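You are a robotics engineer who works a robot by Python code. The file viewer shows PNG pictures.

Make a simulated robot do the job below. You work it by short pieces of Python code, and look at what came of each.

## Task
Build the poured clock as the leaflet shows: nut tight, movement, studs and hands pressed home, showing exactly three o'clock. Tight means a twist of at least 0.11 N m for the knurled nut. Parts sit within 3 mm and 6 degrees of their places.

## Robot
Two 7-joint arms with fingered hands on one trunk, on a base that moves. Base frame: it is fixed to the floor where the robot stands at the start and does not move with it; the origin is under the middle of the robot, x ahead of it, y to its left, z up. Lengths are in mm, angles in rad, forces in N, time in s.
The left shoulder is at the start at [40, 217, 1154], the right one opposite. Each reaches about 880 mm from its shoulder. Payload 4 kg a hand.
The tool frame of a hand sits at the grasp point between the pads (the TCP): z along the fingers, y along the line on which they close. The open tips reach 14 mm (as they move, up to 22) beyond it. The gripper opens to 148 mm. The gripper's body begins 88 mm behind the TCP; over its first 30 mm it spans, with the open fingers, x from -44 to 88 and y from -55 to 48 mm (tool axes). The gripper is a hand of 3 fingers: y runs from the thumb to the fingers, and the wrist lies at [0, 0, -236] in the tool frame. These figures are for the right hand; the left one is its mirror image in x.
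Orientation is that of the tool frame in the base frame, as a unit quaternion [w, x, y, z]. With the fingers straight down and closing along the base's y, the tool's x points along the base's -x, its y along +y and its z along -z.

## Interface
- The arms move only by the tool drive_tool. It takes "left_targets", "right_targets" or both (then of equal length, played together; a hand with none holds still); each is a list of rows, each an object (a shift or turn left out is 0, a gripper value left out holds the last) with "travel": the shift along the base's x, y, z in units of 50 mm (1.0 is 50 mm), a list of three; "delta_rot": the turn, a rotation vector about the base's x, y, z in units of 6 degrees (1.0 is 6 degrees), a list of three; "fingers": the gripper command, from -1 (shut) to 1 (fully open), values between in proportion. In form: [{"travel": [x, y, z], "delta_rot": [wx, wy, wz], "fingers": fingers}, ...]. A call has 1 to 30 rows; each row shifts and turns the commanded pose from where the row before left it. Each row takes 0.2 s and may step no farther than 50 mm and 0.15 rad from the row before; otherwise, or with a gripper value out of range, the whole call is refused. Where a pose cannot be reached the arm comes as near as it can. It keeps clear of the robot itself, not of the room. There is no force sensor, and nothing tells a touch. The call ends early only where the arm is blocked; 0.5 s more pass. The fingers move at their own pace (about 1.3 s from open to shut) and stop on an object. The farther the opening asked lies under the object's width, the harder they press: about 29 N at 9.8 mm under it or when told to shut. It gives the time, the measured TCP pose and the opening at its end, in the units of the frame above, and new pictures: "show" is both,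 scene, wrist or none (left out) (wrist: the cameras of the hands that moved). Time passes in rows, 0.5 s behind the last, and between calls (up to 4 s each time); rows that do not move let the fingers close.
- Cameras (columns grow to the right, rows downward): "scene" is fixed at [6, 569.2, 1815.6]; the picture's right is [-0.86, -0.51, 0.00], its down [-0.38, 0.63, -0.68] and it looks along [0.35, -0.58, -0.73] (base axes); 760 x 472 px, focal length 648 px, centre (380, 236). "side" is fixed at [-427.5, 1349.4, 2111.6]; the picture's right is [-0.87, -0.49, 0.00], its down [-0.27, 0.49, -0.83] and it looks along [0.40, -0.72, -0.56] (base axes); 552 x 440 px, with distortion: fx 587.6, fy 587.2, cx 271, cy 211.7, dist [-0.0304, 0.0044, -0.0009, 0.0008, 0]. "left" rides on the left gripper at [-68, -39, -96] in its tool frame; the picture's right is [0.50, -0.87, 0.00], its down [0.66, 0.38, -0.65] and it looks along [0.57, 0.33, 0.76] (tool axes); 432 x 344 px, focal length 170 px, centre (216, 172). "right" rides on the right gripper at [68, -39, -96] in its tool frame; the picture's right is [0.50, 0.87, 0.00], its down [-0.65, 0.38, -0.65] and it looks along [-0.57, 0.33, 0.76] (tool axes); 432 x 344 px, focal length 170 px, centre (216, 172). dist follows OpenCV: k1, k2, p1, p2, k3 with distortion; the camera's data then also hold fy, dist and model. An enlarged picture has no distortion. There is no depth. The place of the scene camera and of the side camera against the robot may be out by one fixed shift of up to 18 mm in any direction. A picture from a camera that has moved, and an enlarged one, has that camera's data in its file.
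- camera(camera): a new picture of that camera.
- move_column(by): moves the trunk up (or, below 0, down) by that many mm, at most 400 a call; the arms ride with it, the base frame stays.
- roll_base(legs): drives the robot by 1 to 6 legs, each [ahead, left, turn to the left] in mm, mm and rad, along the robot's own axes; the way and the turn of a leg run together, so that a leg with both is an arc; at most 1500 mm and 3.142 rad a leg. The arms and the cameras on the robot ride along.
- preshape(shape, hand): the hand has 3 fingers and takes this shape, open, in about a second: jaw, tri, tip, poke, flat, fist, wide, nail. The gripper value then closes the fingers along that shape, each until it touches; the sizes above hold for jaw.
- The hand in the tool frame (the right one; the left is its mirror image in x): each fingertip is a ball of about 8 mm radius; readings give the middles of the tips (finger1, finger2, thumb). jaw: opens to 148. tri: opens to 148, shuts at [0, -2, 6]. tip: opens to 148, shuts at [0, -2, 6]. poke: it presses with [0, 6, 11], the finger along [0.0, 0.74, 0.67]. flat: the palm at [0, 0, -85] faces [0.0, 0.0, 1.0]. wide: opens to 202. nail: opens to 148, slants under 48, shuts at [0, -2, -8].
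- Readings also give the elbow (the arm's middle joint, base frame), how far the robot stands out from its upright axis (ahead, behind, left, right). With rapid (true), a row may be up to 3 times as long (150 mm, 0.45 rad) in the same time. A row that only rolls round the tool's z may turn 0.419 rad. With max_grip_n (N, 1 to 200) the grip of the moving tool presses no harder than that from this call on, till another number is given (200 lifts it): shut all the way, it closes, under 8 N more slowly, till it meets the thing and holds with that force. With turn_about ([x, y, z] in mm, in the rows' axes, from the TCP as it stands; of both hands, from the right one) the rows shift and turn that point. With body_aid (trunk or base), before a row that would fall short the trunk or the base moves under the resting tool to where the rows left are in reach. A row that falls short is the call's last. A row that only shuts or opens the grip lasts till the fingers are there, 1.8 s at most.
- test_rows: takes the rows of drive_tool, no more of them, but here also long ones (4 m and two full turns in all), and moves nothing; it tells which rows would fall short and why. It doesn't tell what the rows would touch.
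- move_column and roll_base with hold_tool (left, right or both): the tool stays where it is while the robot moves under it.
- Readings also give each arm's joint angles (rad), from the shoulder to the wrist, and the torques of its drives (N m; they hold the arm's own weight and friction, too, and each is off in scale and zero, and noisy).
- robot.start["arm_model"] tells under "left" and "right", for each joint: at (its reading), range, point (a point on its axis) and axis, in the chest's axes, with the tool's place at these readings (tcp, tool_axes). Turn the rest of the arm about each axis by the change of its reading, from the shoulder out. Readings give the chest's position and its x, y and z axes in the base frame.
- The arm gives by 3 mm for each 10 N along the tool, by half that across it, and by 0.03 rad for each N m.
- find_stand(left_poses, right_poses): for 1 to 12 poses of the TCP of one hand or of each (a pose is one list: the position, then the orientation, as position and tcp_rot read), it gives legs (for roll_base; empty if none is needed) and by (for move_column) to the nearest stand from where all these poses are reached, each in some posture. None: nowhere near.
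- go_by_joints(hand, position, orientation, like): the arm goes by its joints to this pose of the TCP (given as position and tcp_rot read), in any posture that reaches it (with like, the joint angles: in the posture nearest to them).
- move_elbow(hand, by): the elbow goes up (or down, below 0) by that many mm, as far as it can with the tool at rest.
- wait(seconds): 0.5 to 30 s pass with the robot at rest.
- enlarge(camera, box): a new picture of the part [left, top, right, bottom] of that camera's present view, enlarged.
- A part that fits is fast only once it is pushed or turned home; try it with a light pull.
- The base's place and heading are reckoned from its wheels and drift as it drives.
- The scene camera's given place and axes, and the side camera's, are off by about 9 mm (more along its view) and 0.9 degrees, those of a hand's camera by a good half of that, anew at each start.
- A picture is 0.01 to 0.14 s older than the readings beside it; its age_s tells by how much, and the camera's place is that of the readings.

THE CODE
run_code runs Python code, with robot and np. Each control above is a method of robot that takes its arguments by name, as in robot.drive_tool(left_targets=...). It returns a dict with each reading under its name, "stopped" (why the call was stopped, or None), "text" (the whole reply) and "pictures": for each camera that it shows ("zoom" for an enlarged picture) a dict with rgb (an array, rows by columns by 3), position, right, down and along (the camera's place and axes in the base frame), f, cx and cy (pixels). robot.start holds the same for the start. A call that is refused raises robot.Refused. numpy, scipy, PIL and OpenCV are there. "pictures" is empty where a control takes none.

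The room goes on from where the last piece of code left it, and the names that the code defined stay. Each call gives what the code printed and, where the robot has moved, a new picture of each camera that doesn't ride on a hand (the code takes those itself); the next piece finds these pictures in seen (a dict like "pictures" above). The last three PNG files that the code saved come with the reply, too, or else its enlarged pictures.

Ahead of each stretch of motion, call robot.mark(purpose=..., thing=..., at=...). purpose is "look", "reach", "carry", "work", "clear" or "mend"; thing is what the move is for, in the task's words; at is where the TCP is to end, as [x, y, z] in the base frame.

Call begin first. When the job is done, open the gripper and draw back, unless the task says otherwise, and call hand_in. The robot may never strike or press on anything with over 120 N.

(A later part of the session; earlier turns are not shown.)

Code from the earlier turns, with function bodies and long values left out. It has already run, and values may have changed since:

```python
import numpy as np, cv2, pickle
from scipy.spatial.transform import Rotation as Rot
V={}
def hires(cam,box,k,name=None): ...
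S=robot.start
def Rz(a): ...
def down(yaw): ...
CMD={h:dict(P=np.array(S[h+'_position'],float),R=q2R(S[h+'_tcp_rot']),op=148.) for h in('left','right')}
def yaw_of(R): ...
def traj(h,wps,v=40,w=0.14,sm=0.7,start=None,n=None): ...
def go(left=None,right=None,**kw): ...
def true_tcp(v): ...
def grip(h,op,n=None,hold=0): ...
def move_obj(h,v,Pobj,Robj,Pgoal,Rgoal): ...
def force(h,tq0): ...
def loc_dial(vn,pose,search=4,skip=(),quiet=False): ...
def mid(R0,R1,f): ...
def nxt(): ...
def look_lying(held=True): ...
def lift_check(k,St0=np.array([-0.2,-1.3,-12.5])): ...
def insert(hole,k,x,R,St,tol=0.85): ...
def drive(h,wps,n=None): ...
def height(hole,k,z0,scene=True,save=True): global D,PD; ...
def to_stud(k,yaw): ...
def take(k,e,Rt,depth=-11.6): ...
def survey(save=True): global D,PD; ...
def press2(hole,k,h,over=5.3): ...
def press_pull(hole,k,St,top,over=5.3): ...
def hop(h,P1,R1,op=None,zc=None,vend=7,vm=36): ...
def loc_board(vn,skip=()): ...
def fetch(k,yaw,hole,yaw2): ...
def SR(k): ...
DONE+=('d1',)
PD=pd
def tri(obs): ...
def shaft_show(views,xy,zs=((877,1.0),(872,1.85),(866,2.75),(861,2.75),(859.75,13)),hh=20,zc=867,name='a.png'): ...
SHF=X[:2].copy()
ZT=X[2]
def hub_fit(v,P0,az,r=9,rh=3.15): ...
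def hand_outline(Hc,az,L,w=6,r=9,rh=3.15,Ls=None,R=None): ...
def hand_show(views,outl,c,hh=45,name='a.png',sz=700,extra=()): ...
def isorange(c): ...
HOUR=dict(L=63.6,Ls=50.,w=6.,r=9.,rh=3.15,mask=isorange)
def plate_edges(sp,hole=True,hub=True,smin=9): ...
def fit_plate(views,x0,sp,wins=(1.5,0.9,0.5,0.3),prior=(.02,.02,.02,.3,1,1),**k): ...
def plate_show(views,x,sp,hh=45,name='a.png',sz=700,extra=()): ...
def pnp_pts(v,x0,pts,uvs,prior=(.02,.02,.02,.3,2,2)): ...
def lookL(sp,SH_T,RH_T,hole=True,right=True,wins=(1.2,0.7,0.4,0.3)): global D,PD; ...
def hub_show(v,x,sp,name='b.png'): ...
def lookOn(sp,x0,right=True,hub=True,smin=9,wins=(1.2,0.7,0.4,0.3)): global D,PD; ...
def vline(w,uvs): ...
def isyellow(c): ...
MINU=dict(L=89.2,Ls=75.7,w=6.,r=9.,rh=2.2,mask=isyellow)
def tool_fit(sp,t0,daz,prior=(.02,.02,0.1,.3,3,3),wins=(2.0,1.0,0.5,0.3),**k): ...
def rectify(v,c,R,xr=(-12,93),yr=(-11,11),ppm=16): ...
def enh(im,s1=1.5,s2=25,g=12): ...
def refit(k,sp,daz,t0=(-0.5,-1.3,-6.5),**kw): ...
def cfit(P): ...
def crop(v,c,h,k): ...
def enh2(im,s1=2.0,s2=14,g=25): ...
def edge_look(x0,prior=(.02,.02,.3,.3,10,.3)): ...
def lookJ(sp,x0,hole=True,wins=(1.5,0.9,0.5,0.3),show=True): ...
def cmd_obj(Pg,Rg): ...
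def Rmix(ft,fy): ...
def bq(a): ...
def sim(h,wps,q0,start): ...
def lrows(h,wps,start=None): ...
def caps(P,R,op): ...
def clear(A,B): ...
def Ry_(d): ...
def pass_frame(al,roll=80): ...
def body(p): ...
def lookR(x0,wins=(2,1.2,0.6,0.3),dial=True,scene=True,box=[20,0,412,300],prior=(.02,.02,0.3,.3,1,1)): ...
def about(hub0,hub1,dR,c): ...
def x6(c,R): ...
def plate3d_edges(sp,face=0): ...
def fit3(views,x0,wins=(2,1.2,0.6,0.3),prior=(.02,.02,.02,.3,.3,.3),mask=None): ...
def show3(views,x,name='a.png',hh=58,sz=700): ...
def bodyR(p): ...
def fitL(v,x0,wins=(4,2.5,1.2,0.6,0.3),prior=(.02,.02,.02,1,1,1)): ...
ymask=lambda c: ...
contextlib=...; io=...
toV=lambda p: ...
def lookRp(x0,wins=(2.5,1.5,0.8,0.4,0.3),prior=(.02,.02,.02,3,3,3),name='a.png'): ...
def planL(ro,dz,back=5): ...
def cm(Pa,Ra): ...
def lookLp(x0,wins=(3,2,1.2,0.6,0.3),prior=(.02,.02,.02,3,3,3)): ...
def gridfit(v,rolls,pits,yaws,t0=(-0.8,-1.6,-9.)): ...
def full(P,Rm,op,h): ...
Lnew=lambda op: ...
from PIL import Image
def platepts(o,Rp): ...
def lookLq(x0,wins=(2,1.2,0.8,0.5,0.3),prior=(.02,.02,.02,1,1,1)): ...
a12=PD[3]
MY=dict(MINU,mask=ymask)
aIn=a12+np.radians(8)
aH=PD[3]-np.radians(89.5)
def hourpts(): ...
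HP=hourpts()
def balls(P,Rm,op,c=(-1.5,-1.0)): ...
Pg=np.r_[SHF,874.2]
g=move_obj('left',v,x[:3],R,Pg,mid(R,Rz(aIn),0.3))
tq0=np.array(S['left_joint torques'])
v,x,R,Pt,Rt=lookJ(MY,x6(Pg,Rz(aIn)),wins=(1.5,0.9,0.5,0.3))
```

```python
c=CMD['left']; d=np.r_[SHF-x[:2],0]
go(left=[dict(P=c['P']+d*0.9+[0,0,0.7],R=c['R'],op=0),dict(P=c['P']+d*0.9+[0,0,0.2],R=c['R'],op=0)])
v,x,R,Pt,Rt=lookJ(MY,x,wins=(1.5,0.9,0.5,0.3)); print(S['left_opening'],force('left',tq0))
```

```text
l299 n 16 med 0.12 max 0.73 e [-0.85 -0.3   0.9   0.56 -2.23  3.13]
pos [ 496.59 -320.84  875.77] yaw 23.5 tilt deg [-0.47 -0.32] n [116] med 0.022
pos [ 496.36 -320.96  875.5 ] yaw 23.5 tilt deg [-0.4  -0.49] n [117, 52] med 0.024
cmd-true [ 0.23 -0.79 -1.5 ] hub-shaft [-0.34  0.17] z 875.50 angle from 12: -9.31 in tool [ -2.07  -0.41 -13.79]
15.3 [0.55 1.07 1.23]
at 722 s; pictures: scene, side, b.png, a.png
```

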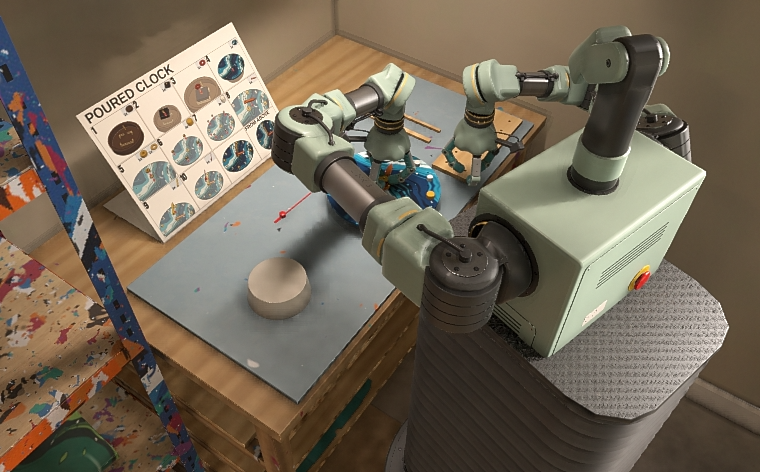

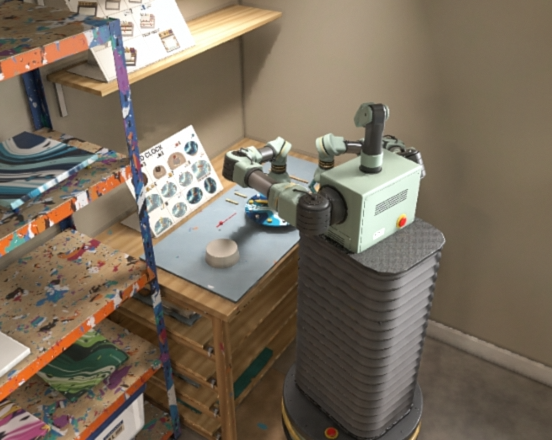

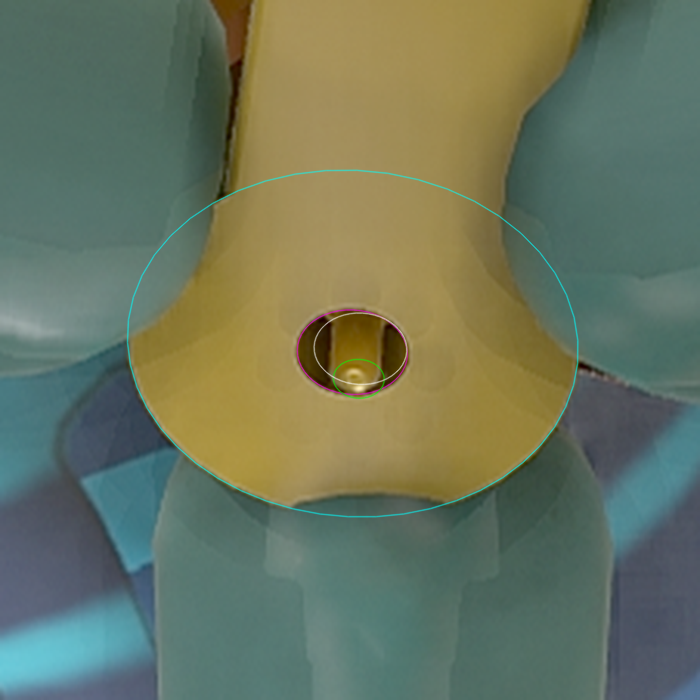

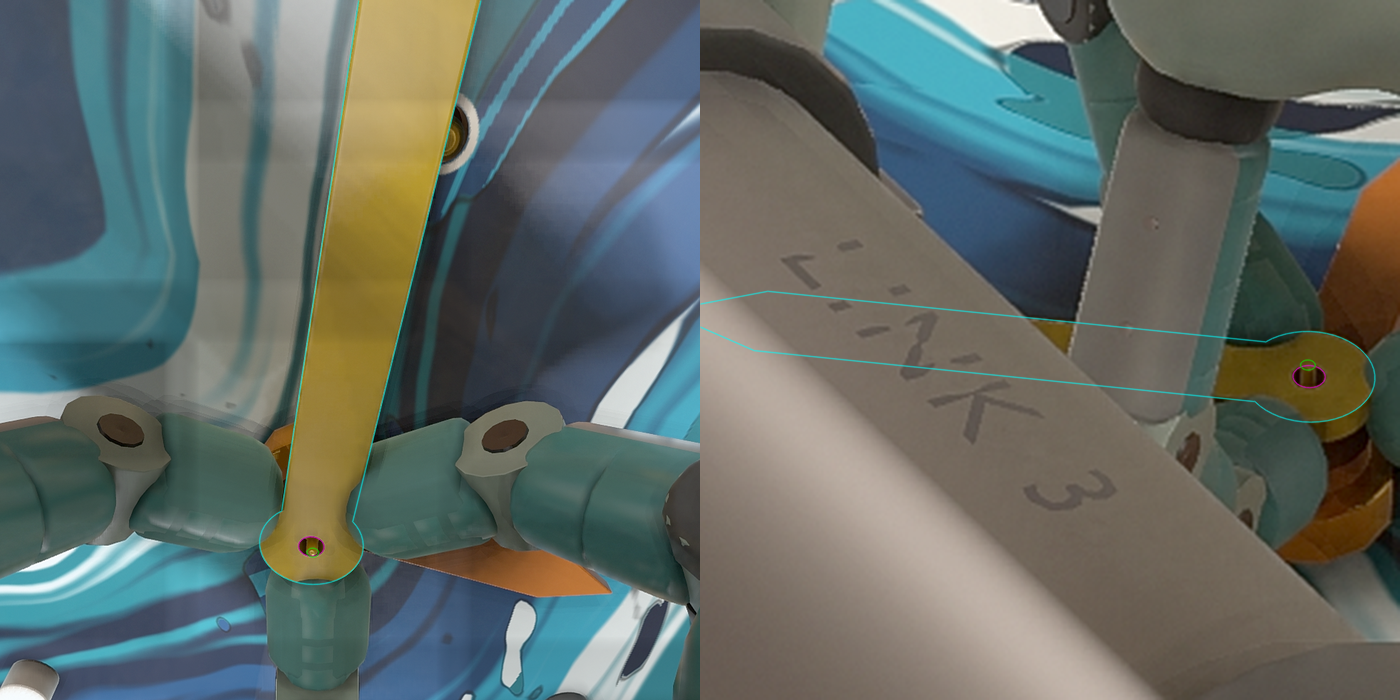

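```python
c=CMD['left']; d=np.r_[SHF-x[:2],0]
go(left=[dict(P=c['P']+d*1.1+[0,0,0.2],R=c['R'],op=0),dict(P=c['P']+d*1.1+[0,0,-0.8],R=c['R'],op=0)])
v,x,R,Pt,Rt=lookJ(MY,x,wins=(1.5,0.9,0.5,0.3)); print(S['left_opening'],force('left',tq0))
```

```text
l300 n 16 med 0.13 max 0.75 e [-0.95 -0.35  0.9   0.38 -2.2   3.19]
pos [ 496.67 -321.09  875.85] yaw 23.3 tilt deg [ 0.75 -0.52] n [117] med 0.019
pos [ 496.48 -321.18  875.62] yaw 23.3 tilt deg [ 0.82 -0.6 ] n [116, 56] med 0.025
cmd-true [ 0.48 -0.88 -2.21] hub-shaft [-0.22 -0.05] z 875.62 angle from 12: -9.05 in tool [ -1.96  -0.47 -14.01]
15.4 [-1.71  4.29  5.64]
at 722 s; pictures: scene, side, b.png, a.png
```

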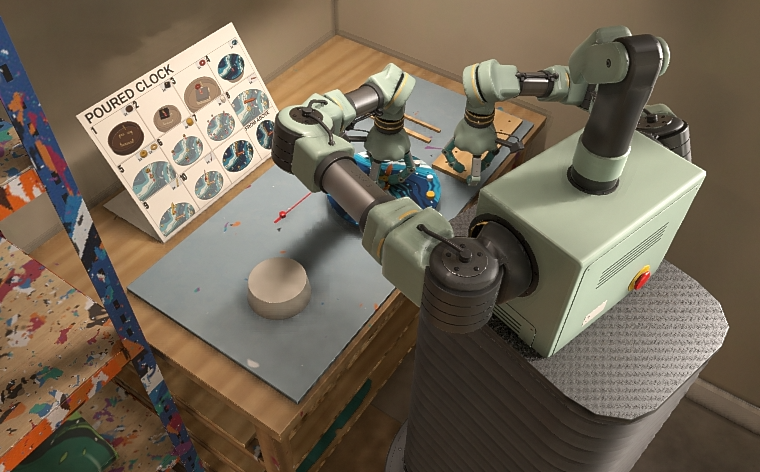

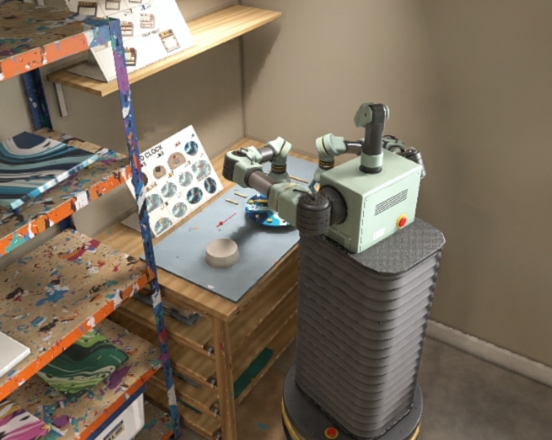

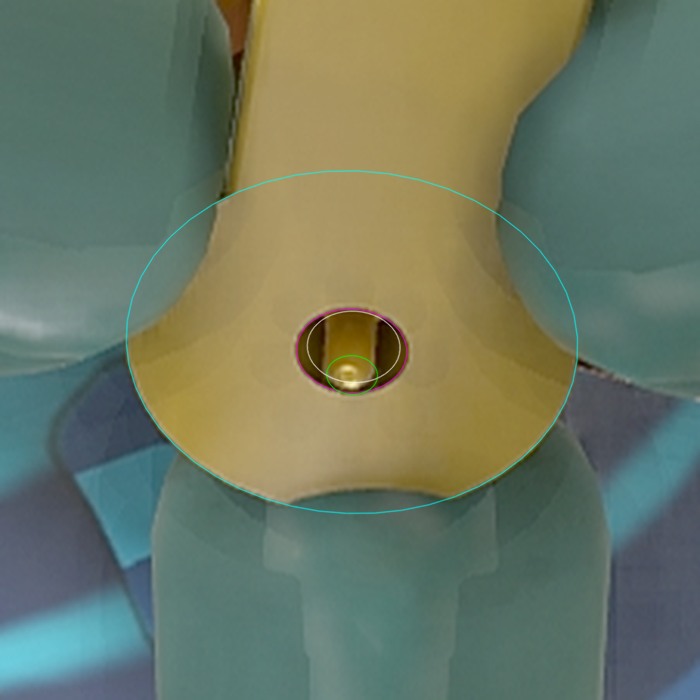

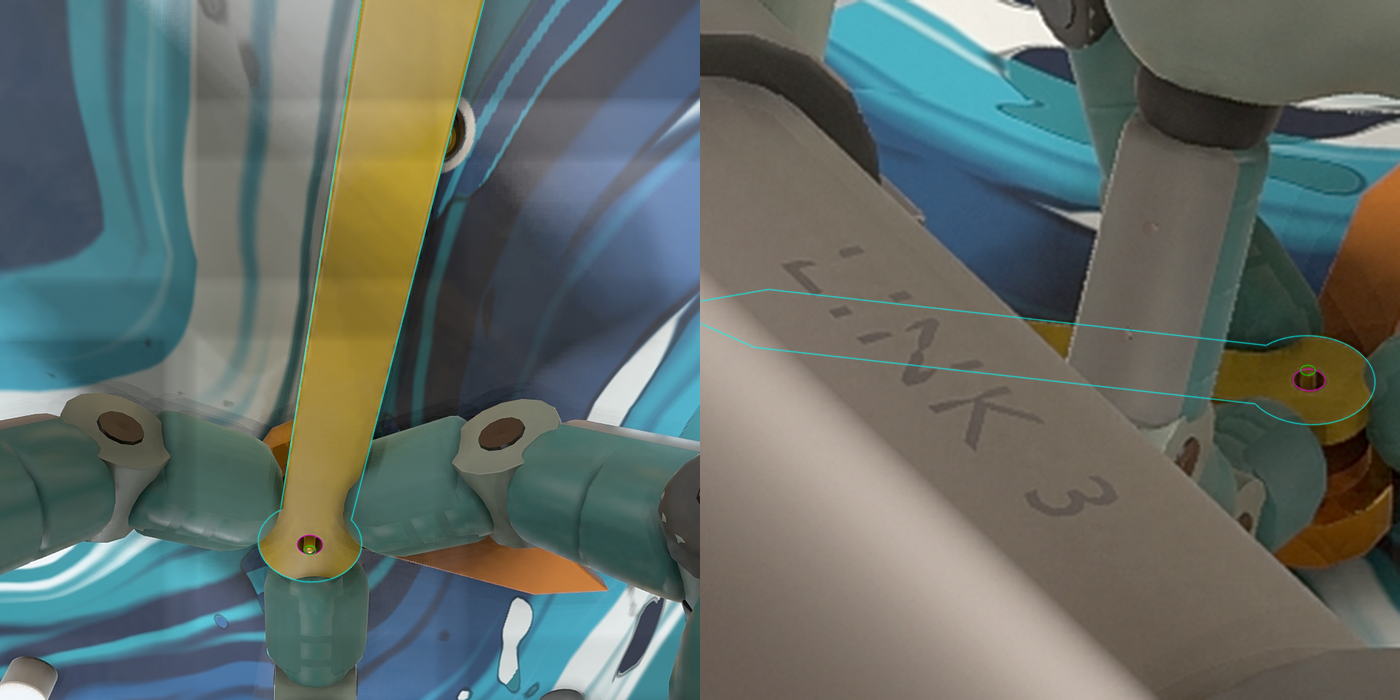

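```python
c=CMD['left']; d=np.array([0.55,0.35,0])
go(left=[dict(P=c['P']+d*0.5+[0,0,0.5],R=c['R'],op=0),dict(P=c['P']+d+[0,0,0.5],R=c['R'],op=0)])
v,x,R,Pt,Rt=lookJ(MY,x,wins=(1.5,0.9,0.5,0.3)); print(S['left_opening'],force('left',tq0))
```

```text
l301 n 15 med 0.09 max 0.73 e [-0.87 -0.41  0.87  0.65 -2.2   3.21]
pos [ 496.84 -320.99  875.65] yaw 23.1 tilt deg [ 0.43 -1.17] n [118] med 0.022
pos [ 496.59 -321.12  875.36] yaw 23.1 tilt deg [ 0.41 -1.46] n [117, 56] med 0.025
cmd-true [ 0.77 -0.55 -1.4 ] hub-shaft [-0.11  0.01] z 875.36 angle from 12: -8.89 in tool [ -1.92  -0.32 -14.06]
15.5 [-1.16 -0.4   2.64]
at 723 s; pictures: scene, side, b.png, a.png
```

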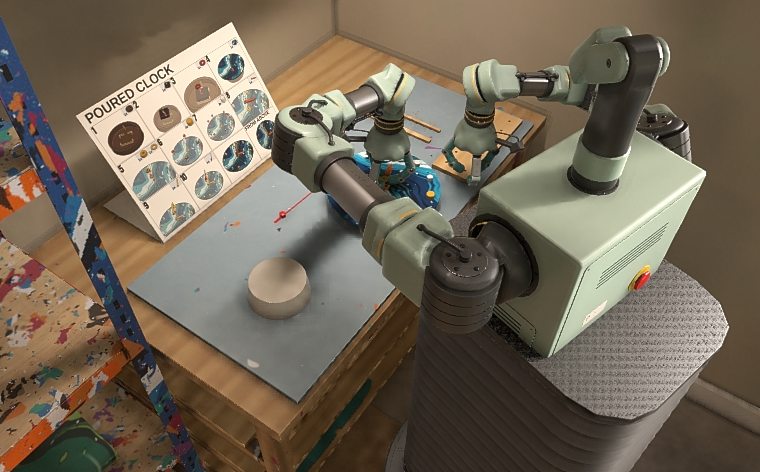

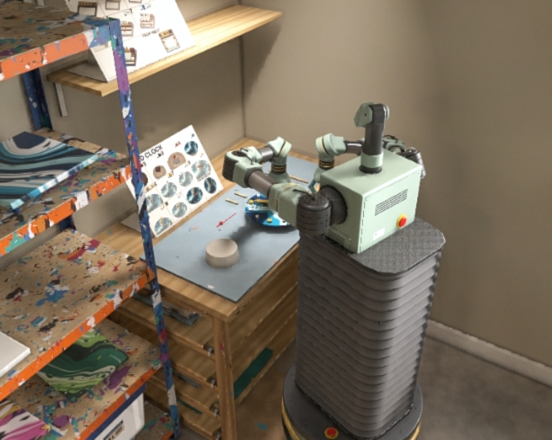

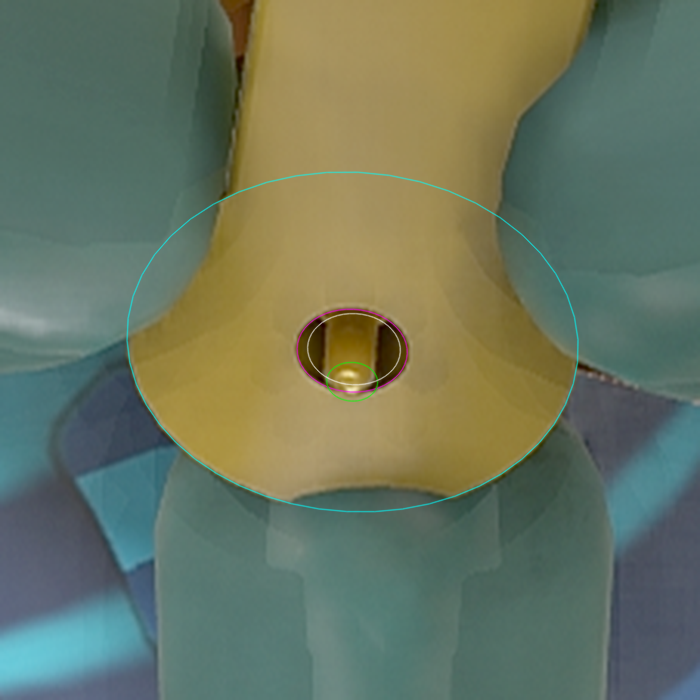

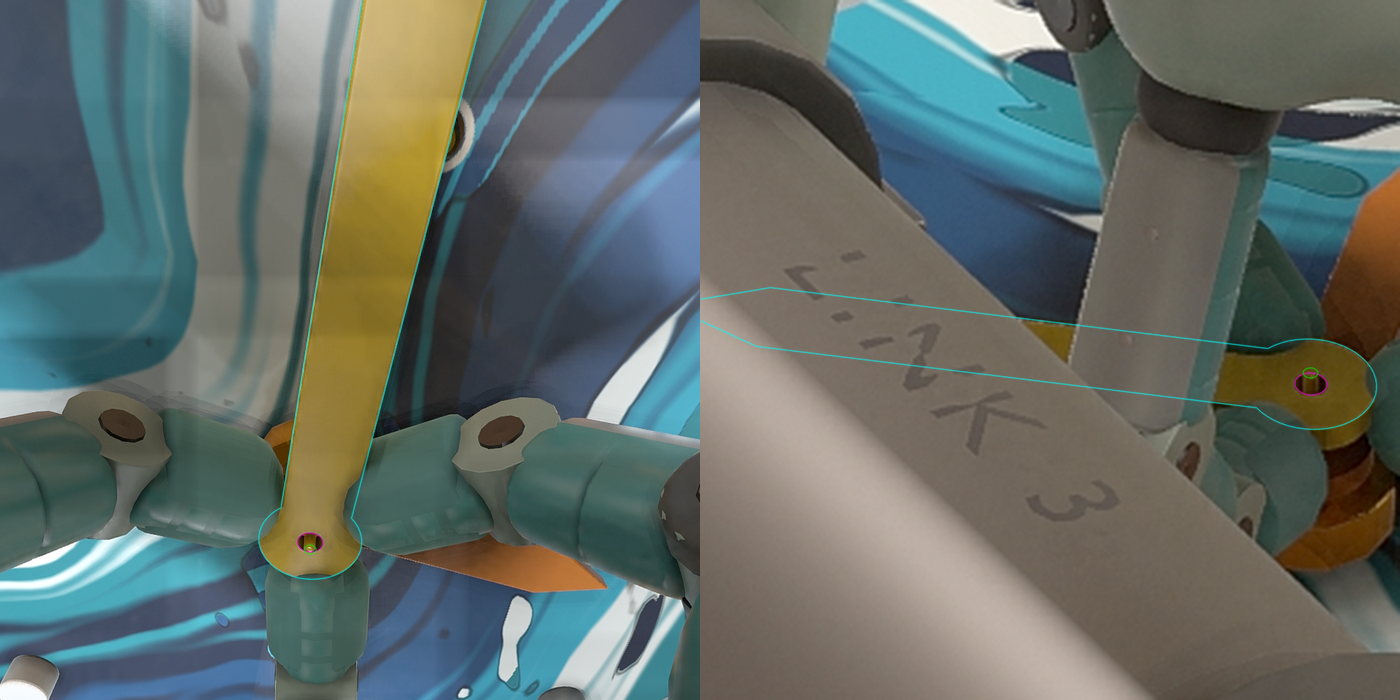

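```python
robot.mark(purpose='work',thing='minute hand',at=CMD['left']['P'].tolist())
grip('left',27,hold=1)
def lookM(x0=None,tries=None):
    i=nxt(); v=hires('left',[20,0,412,270],5,'l%d'%i); s=hires('scene',[335,140,435,215],6,'sc%d'%i)
    loc_dial('l%d'%i,PD,skip=DONE); Pt,Rt=true_tcp(v); best=None
    for x0 in tries:
        with contextlib.redirect_stdout(io.StringIO()) as so:
            x,R=fit_plate([v],x0,MY,wins=(2.5,1.5,0.9,0.5,0.3),prior=(.3,.3,0.1,.3,1,1))
            x,R=fit_plate([v,s],x,MY,wins=(0.7,0.4,0.3),prior=(.02,.02,0.02,.3,1,1))
        L=so.getvalue().splitlines()[-1]; nn=sum(eval('['+L.split(' n [')[1].split(']')[0]+']')); med=float(L.split('med')[1]); print(L)
        if best is None or med/nn**2<best[0]: best=(med/nn**2,x,R)
    _,x,R=best
    print('cmd-true',CMD['left']['P']-Pt,'hub-shaft',x[:2]-SHF,'z %.2f'%x[2],'angle from 12: %.2f'%((np.degrees(PD[3]-x[3])+180)%360-180),'in tool',Rt.T@(x[:3]-Pt))
    hub_show(v,x,MY); plate_show([v,s],x,MY,hh=48,extra=[(np.r_[SHF,ZT],1.0)]); return v,x,R,Pt,Rt
tr=[x6(np.r_[SHF,z_],Rz(a12+np.radians(a_))@Ry_(p_)) for z_,p_ in((871.2,9),(875,12),(870.5,0)) for a_ in (5,9,13)]
v,x,R,Pt,Rt=lookM(tries=tr)
```

```text
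l302 n 18 med 0.07 max 0.79 e [ 0.55 -0.57  0.3   0.61 -1.04  1.16]
pos [ 496.72 -321.15  873.31] yaw 18.6 tilt deg [-6.21  4.34] n [64, 56] med 0.023
pos [ 496.72 -321.15  873.32] yaw 24.0 tilt deg [-6.26  4.31] n [64, 51] med 0.025
pos [ 496.7  -321.22  872.97] yaw 25.7 tilt deg [-35.76  71.44] n [62, 8] med 0.060
pos [ 496.72 -321.15  873.31] yaw 18.6 tilt deg [-6.2   4.34] n [64, 56] med 0.024
pos [ 496.72 -321.15  873.32] yaw 24.0 tilt deg [-6.28  4.28] n [67, 51] med 0.024
pos [ 496.73 -321.15  873.29] yaw 24.3 tilt deg [-6.44  4.75] n [68, 53] med 0.027
pos [ 496.72 -321.15  873.31] yaw 18.6 tilt deg [-6.22  4.33] n [64, 56] med 0.023
pos [ 496.69 -321.22  872.91] yaw 26.2 tilt deg [-36.49  70.25] n [65, 9] med 0.054
pos [ 496.69 -321.22  872.92] yaw 26.3 tilt deg [-36.53  70.23] n [65, 9] med 0.050
cmd-true [ 0.31 -1.68  0.48] hub-shaft [ 0.02 -0.02] z 873.31 angle from 12: -4.41 in tool [ -0.76  -0.51 -13.96]
at 724 s; pictures: scene, side, b.png, a.png
```

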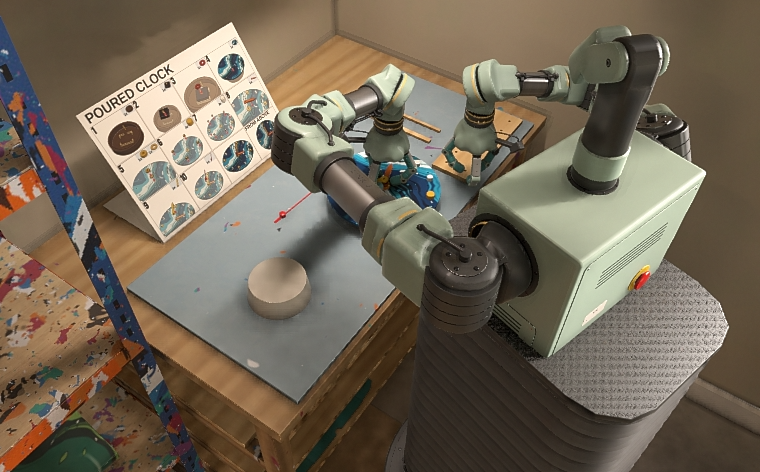

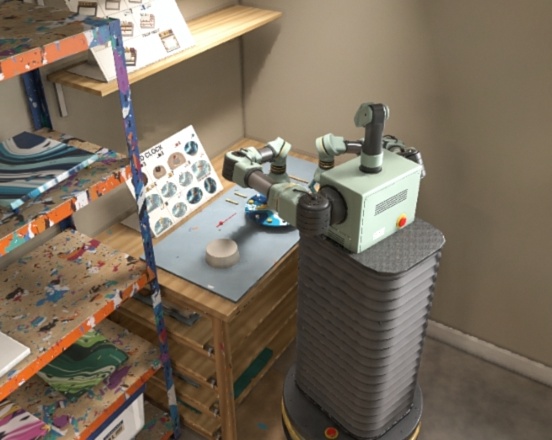

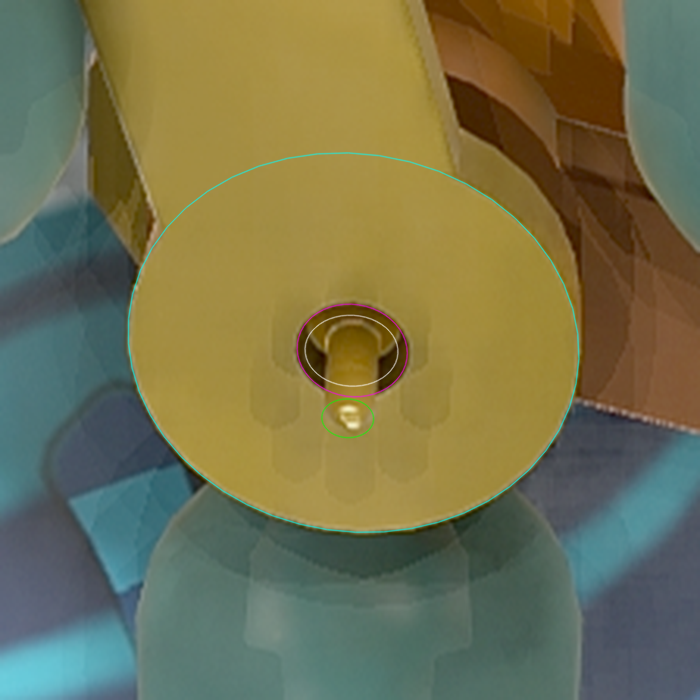

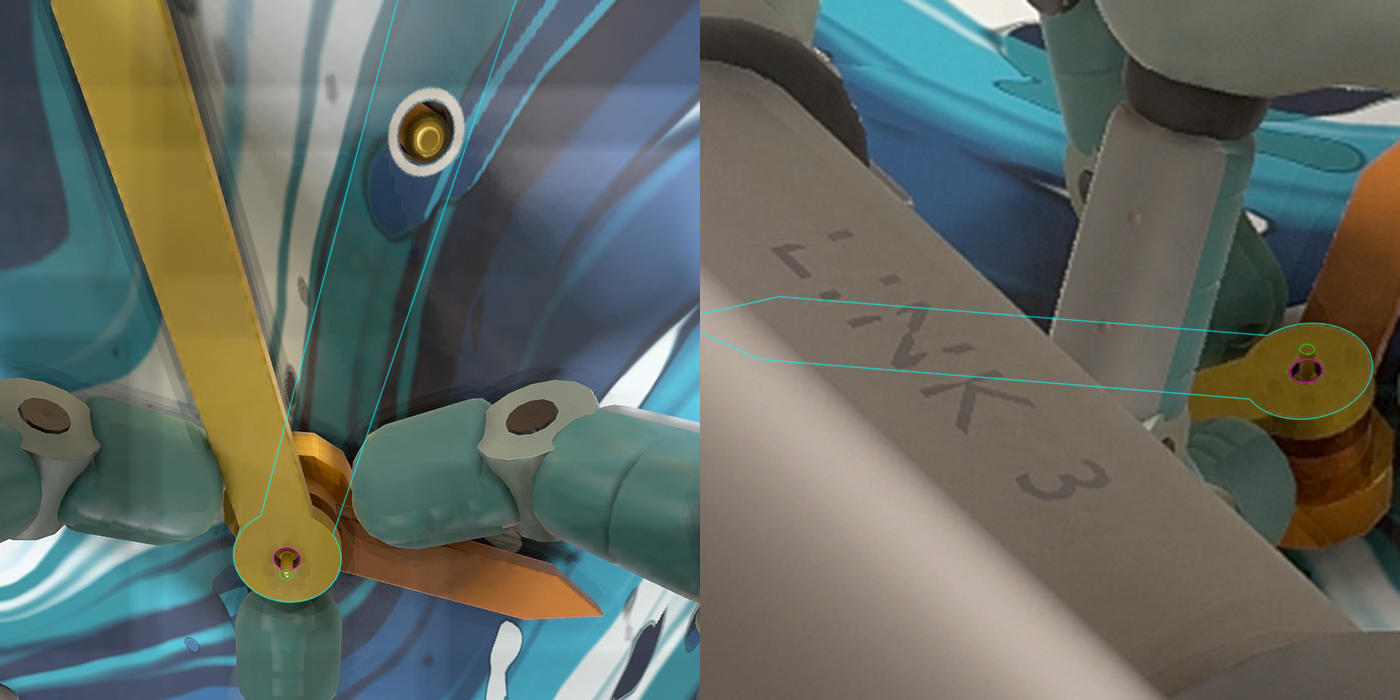

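```python
tr=[x6(x[:3],Rz(np.radians(a_))@Ry_(7.5)) for a_ in (48,51,54,57)]
v,x,R,Pt,Rt=lookM(tries=tr); print(yaw_of(Rt),Rt[:,2],R[:,2])
```

```text
l303 n 18 med 0.08 max 0.79 e [ 0.55 -0.57  0.3   0.6  -1.03  1.11]
pos [ 496.75 -321.17  873.31] yaw 48.2 tilt deg [-6.01  4.19] n [143, 56] med 0.027
pos [ 496.75 -321.17  873.31] yaw 48.2 tilt deg [-6.    4.21] n [143, 56] med 0.027
pos [ 496.75 -321.17  873.31] yaw 48.2 tilt deg [-6.    4.21] n [143, 56] med 0.029
pos [ 496.73 -321.14  873.32] yaw 58.3 tilt deg [-6.35  4.36] n [67, 47] med 0.024
cmd-true [ 0.31 -1.68  0.49] hub-shaft [ 0.05 -0.03] z 873.31 angle from 12: -34.01 in tool [ -0.76  -0.54 -13.96]
61.888827516627074 [ 0.02  0.05 -1.  ] [0.07 0.1  0.99]
at 724 s; pictures: b.png, a.png
```

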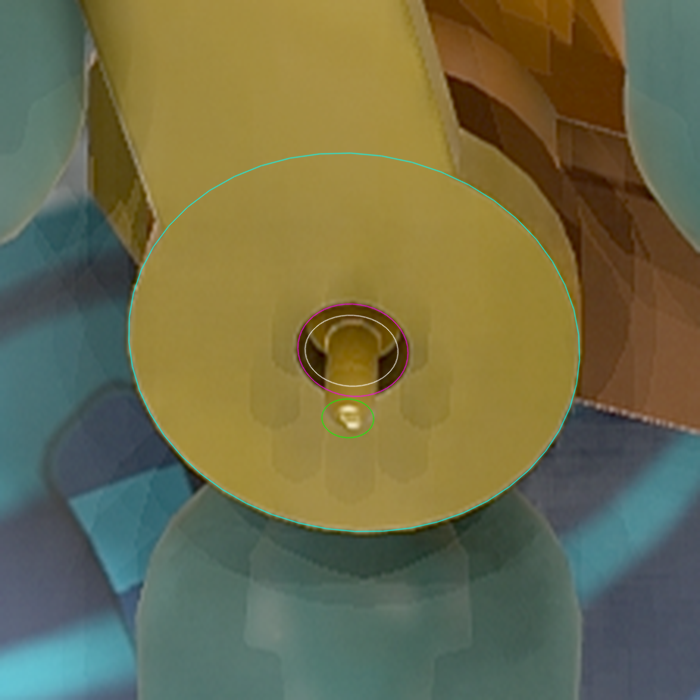

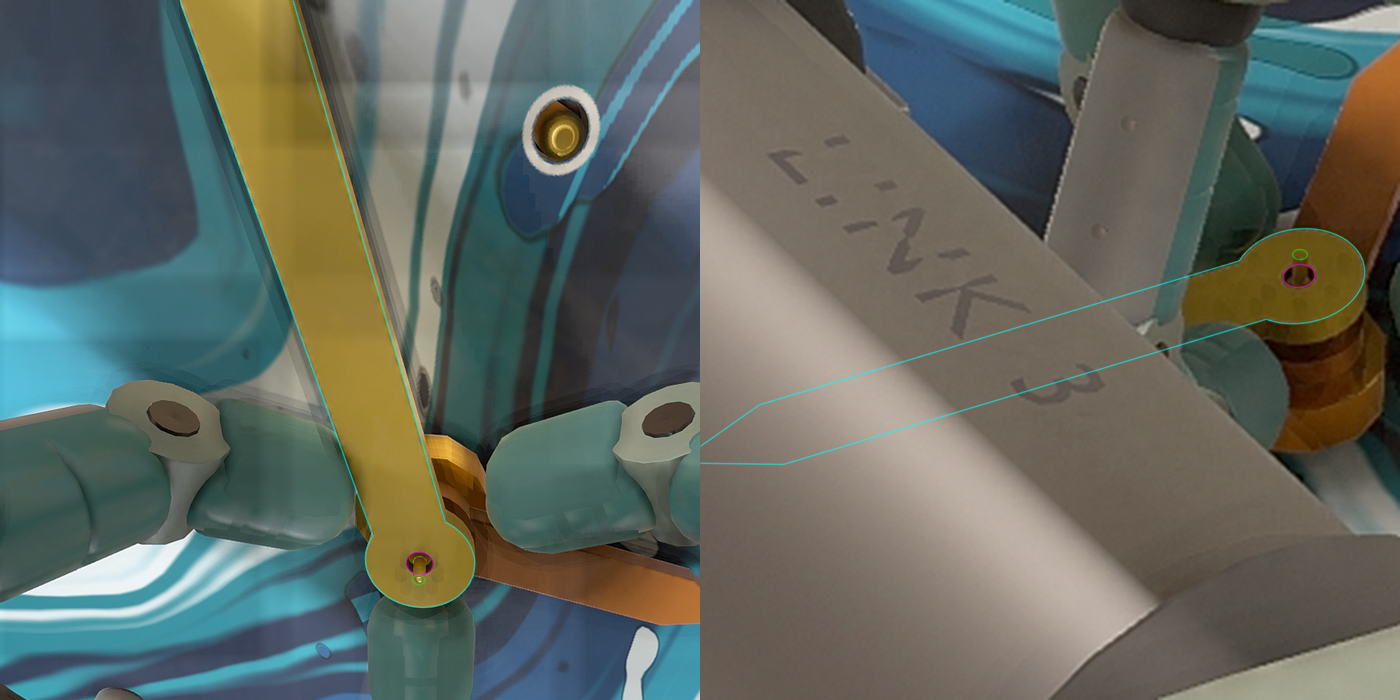

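```python
Rg=R@Ry_(-3.5)@down(32); HT=np.array([-1.2,-1.0,-8.8]); Pg=x[:3]-Rg@HT
dL_=np.array([0.2,-0.8,0.0]); dRl=CMD['left']['R']@Rt.T; print(np.degrees(Rot.from_matrix(dRl).as_rotvec()),Pg+dL_-CMD['left']['P'])
robot.mark(purpose='reach',thing='minute hand',at=(Pg+dL_).tolist())
t=traj('left',[dict(P=Pg+dL_,R=dRl@Rg,op=26,v=3,w=0.1)],sm=0.5); print(len(t))
go(left=t)
v,x,R,Pt,Rt=lookM(tries=[x]); print(Rot.from_matrix(down(30)@Rt.T@R).as_euler('xyz',degrees=True))
```

```text
[-0.01  0.04 -0.26] [-1.   -0.9   4.81]
5
l304 n 21 med 0.13 max 1.10 e [ 0.43 -1.12  0.79  0.45 -0.66  0.82]
pos [ 496.75 -321.07  873.4 ] yaw 48.3 tilt deg [-5.78  4.32] n [129, 42] med 0.026
cmd-true [ 0.01  0.28 -0.56] hub-shaft [0.05 0.06] z 873.40 angle from 12: -34.04 in tool [-2.38 -0.63 -8.39]
[ 0.27  3.57 -1.75]
at 726 s; pictures: scene, side, b.png, a.png
```

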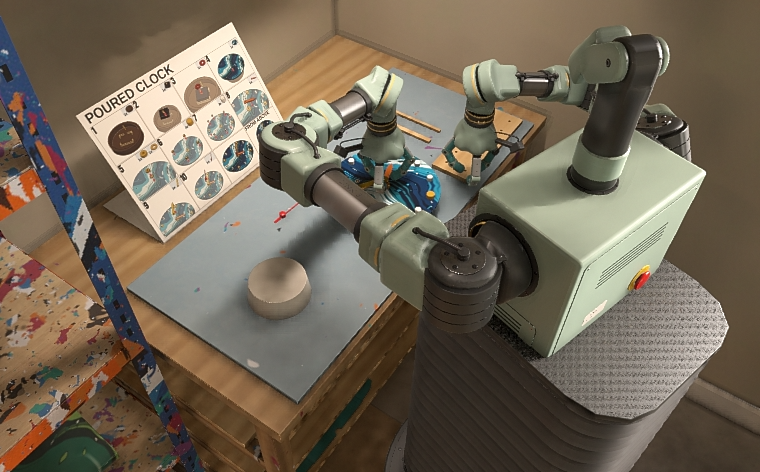

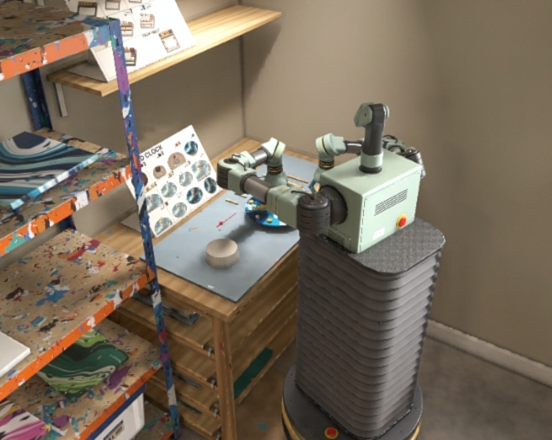

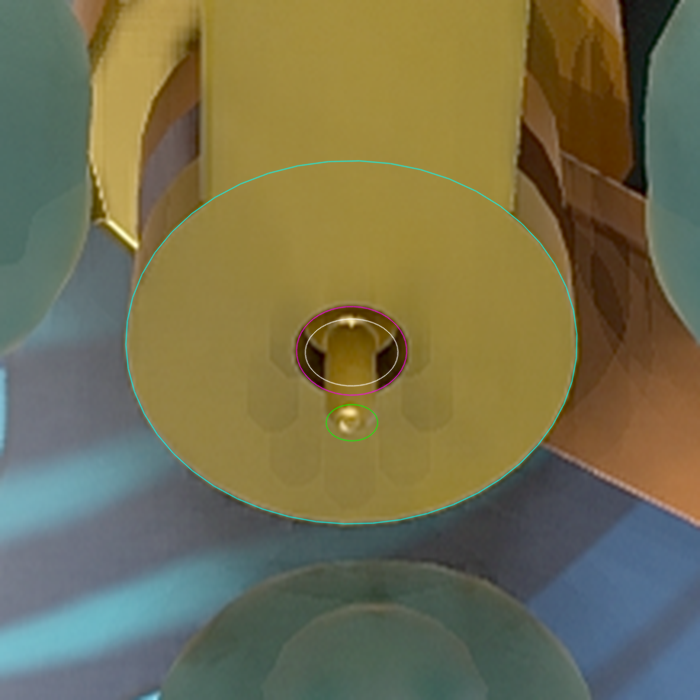

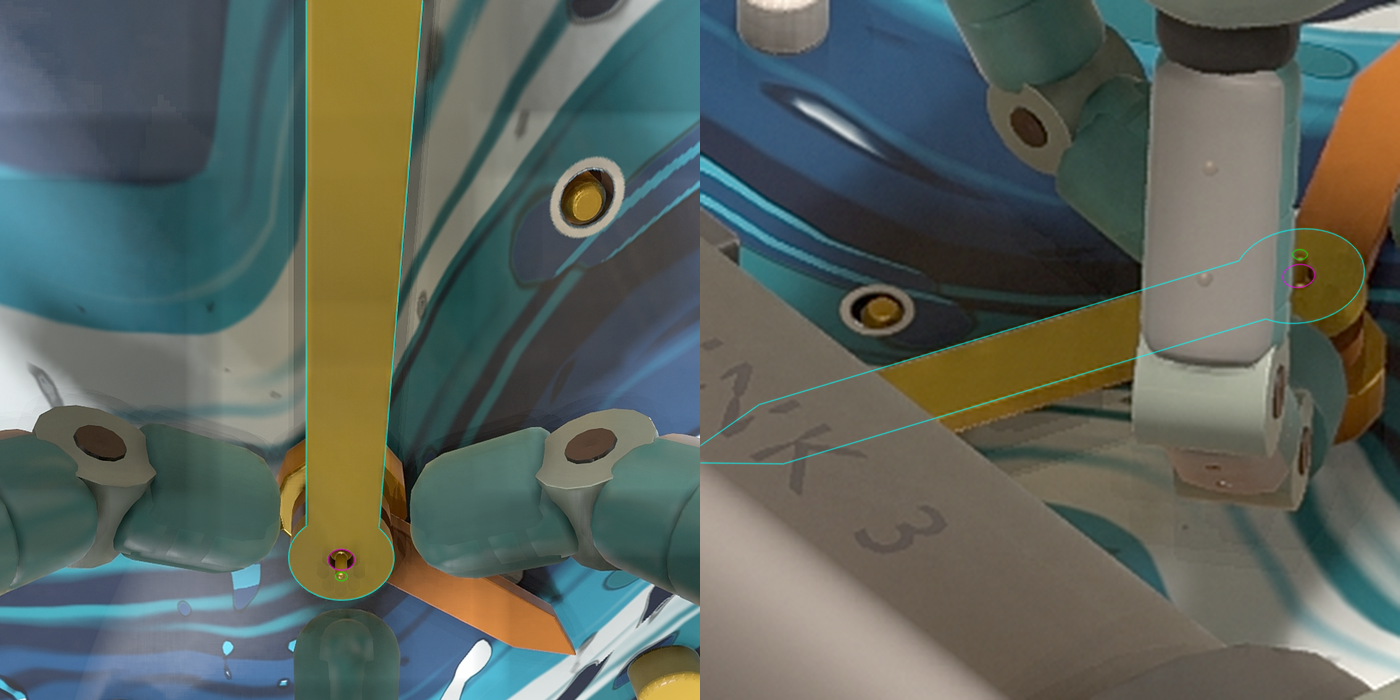

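```python
e=Rt.T@(x[:3]-Pt)-np.array([-1.7,-0.7,-9.2]); print(e)
drive('left',[dict(P=CMD['left']['P']+Rt@e,R=CMD['left']['R'],op=22)])
grip('left',0,n=5,hold=1); print(S['left_opening'])
v,x,R,Pt,Rt=lookM(tries=[x]); print(Rot.from_matrix(down(30)@Rt.T@R).as_euler('xyz',degrees=True))
```

```text
[-0.68  0.07  0.81]
14.0
l305 n 21 med 0.09 max 1.38 e [ 1.34 -1.74 -0.76  0.39 -0.87  2.22]
pos [ 496.81 -320.31  873.34] yaw 43.2 tilt deg [1.86 0.58] n [101, 13] med 0.052
cmd-true [ 0.73  0.02 -0.57] hub-shaft [0.11 0.82] z 873.34 angle from 12: -28.94 in tool [-2.31 -1.4  -9.18]
[ 3.16 -4.35 -6.95]
at 728 s; pictures: scene, side, b.png, a.png
```

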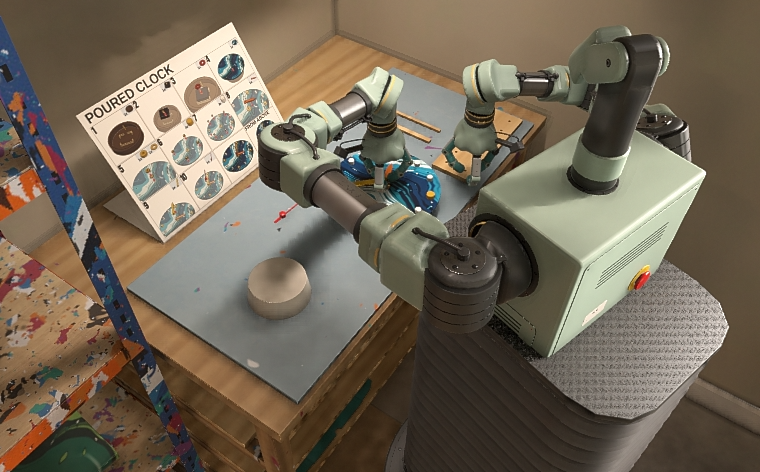

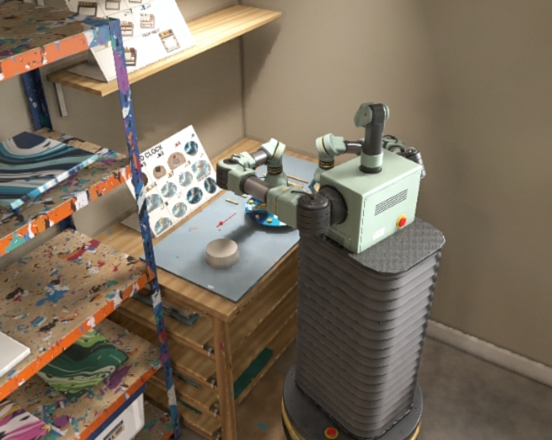

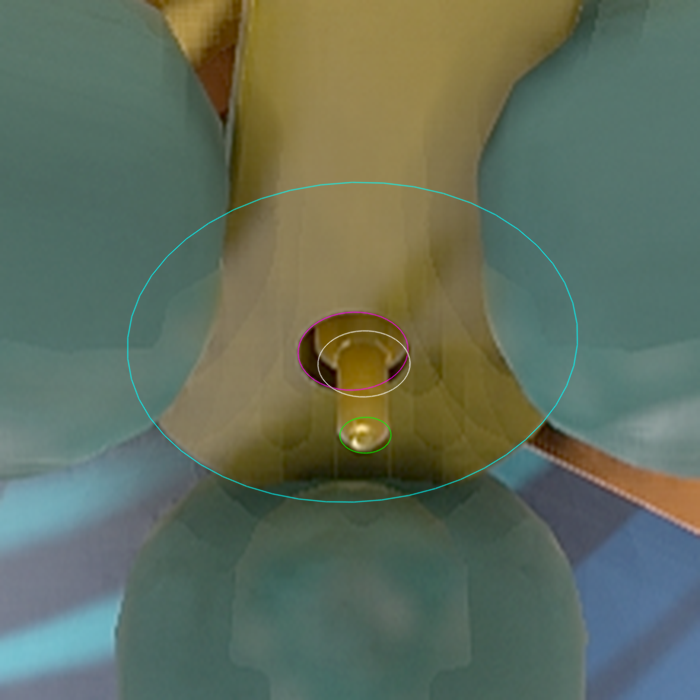

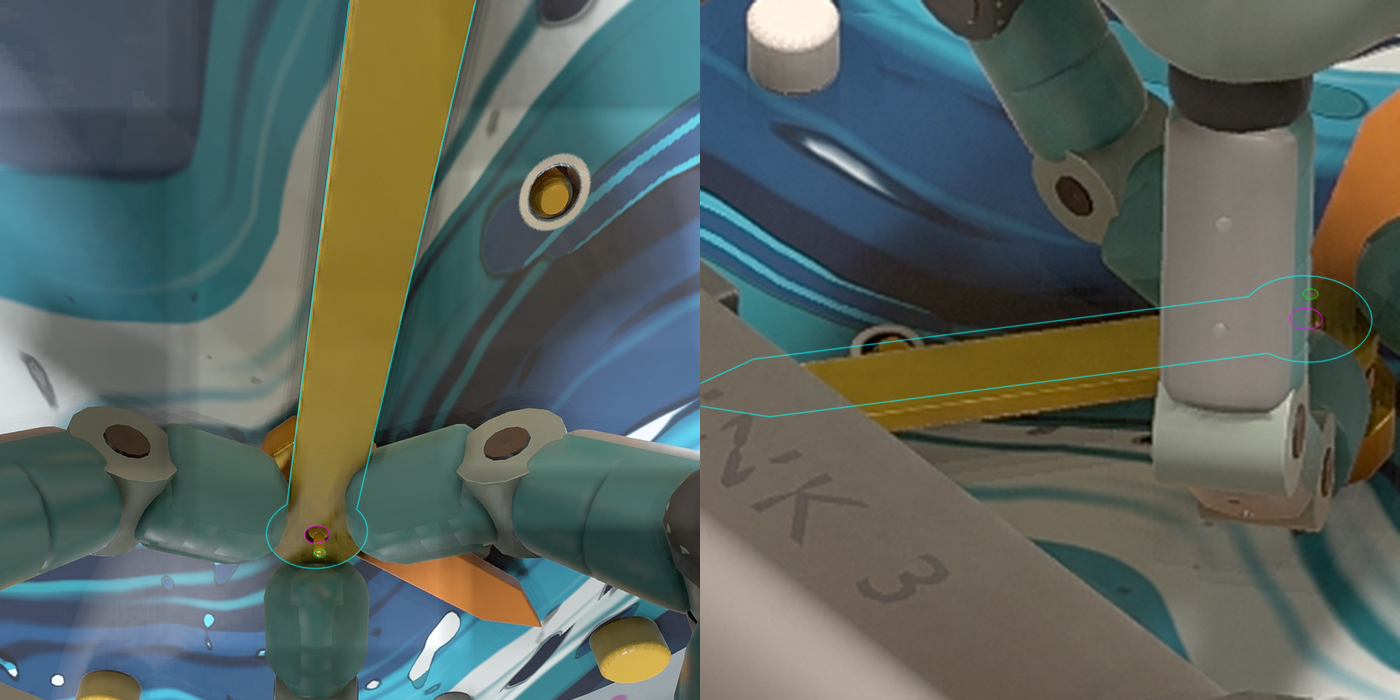

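```python
tr=[x6(np.r_[SHF,z_],Rz(np.radians(43.5))@Ry_(p_)) for z_ in (870.5,871.5) for p_ in (-1,3)]
v,x,R,Pt,Rt=lookM(tries=tr); print(Rot.from_matrix(down(30)@Rt.T@R).as_euler('xyz',degrees=True),Rt[:,2])
```

```text
l306 n 21 med 0.08 max 1.37 e [ 1.22 -1.75 -0.68  0.71 -1.45  2.57]
pos [ 496.82 -320.22  873.49] yaw 43.1 tilt deg [1.78 0.6 ] n [101, 16] med 0.059
pos [ 496.78 -320.17  873.41] yaw 43.0 tilt deg [-0.36 -0.49] n [100, 19] med 0.056
pos [ 496.84 -320.21  873.53] yaw 43.2 tilt deg [1.98 0.81] n [101, 16] med 0.052
pos [ 496.83 -320.22  873.51] yaw 43.2 tilt deg [1.92 0.72] n [101, 17] med 0.057
cmd-true [ 0.77  0.02 -0.6 ] hub-shaft [0.14 0.93] z 873.53 angle from 12: -28.93 in tool [-2.42 -1.47 -9.34]
[ 3.42 -4.23 -6.97] [-0.03 -0.06 -1.  ]
at 728 s; pictures: b.png, a.png
```

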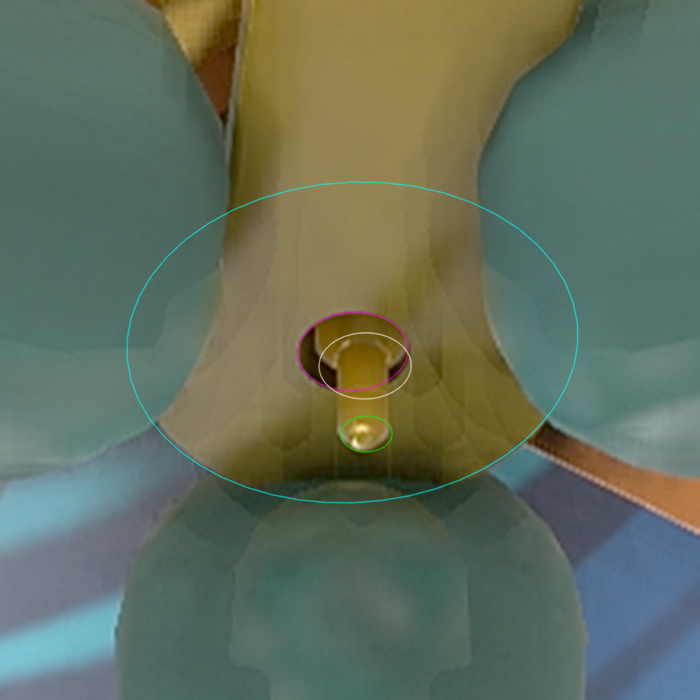

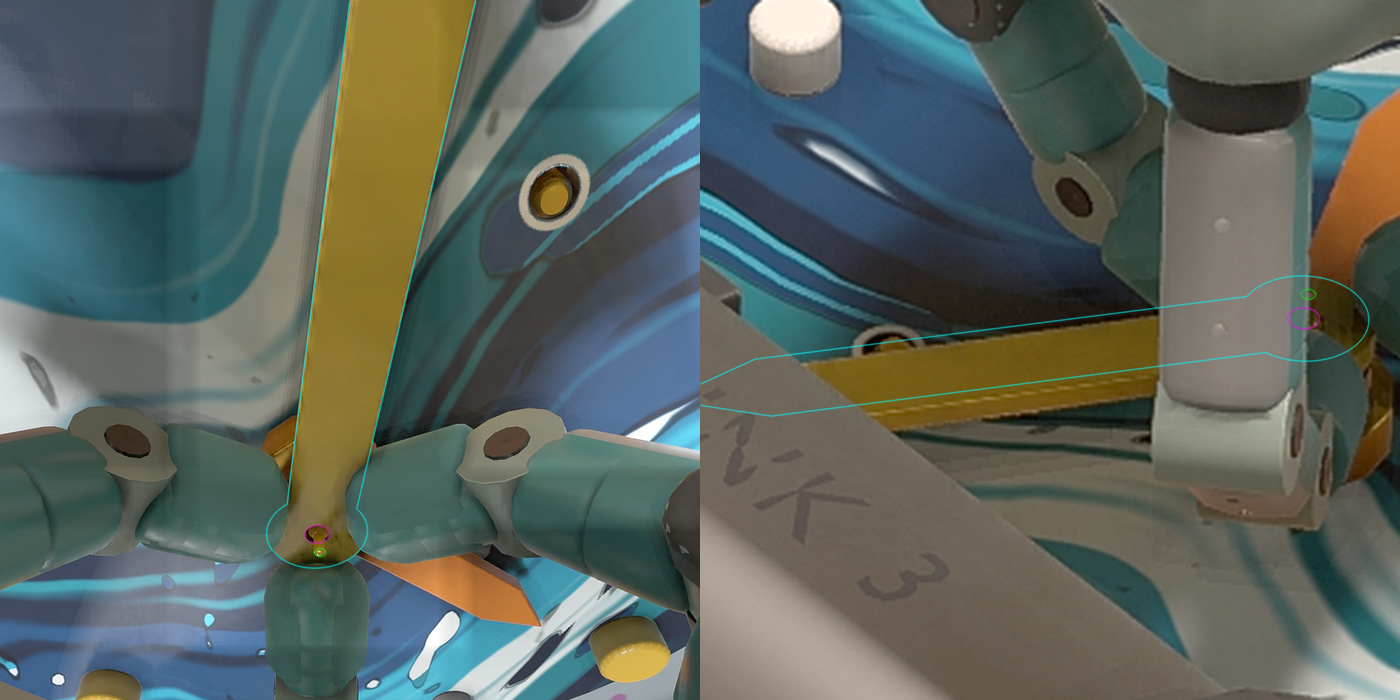

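```python
A=V['sc304']['rgb'].astype(float); B=V['sc306']['rgb'].astype(float)
s1=hires('scene',[320,140,445,240],6)
Image.fromarray(np.hstack([A,B,(128+(A-B))]).clip(0,255).astype(np.uint8)).save('a.png')
```

```text
at 728 s; pictures: a.png
```

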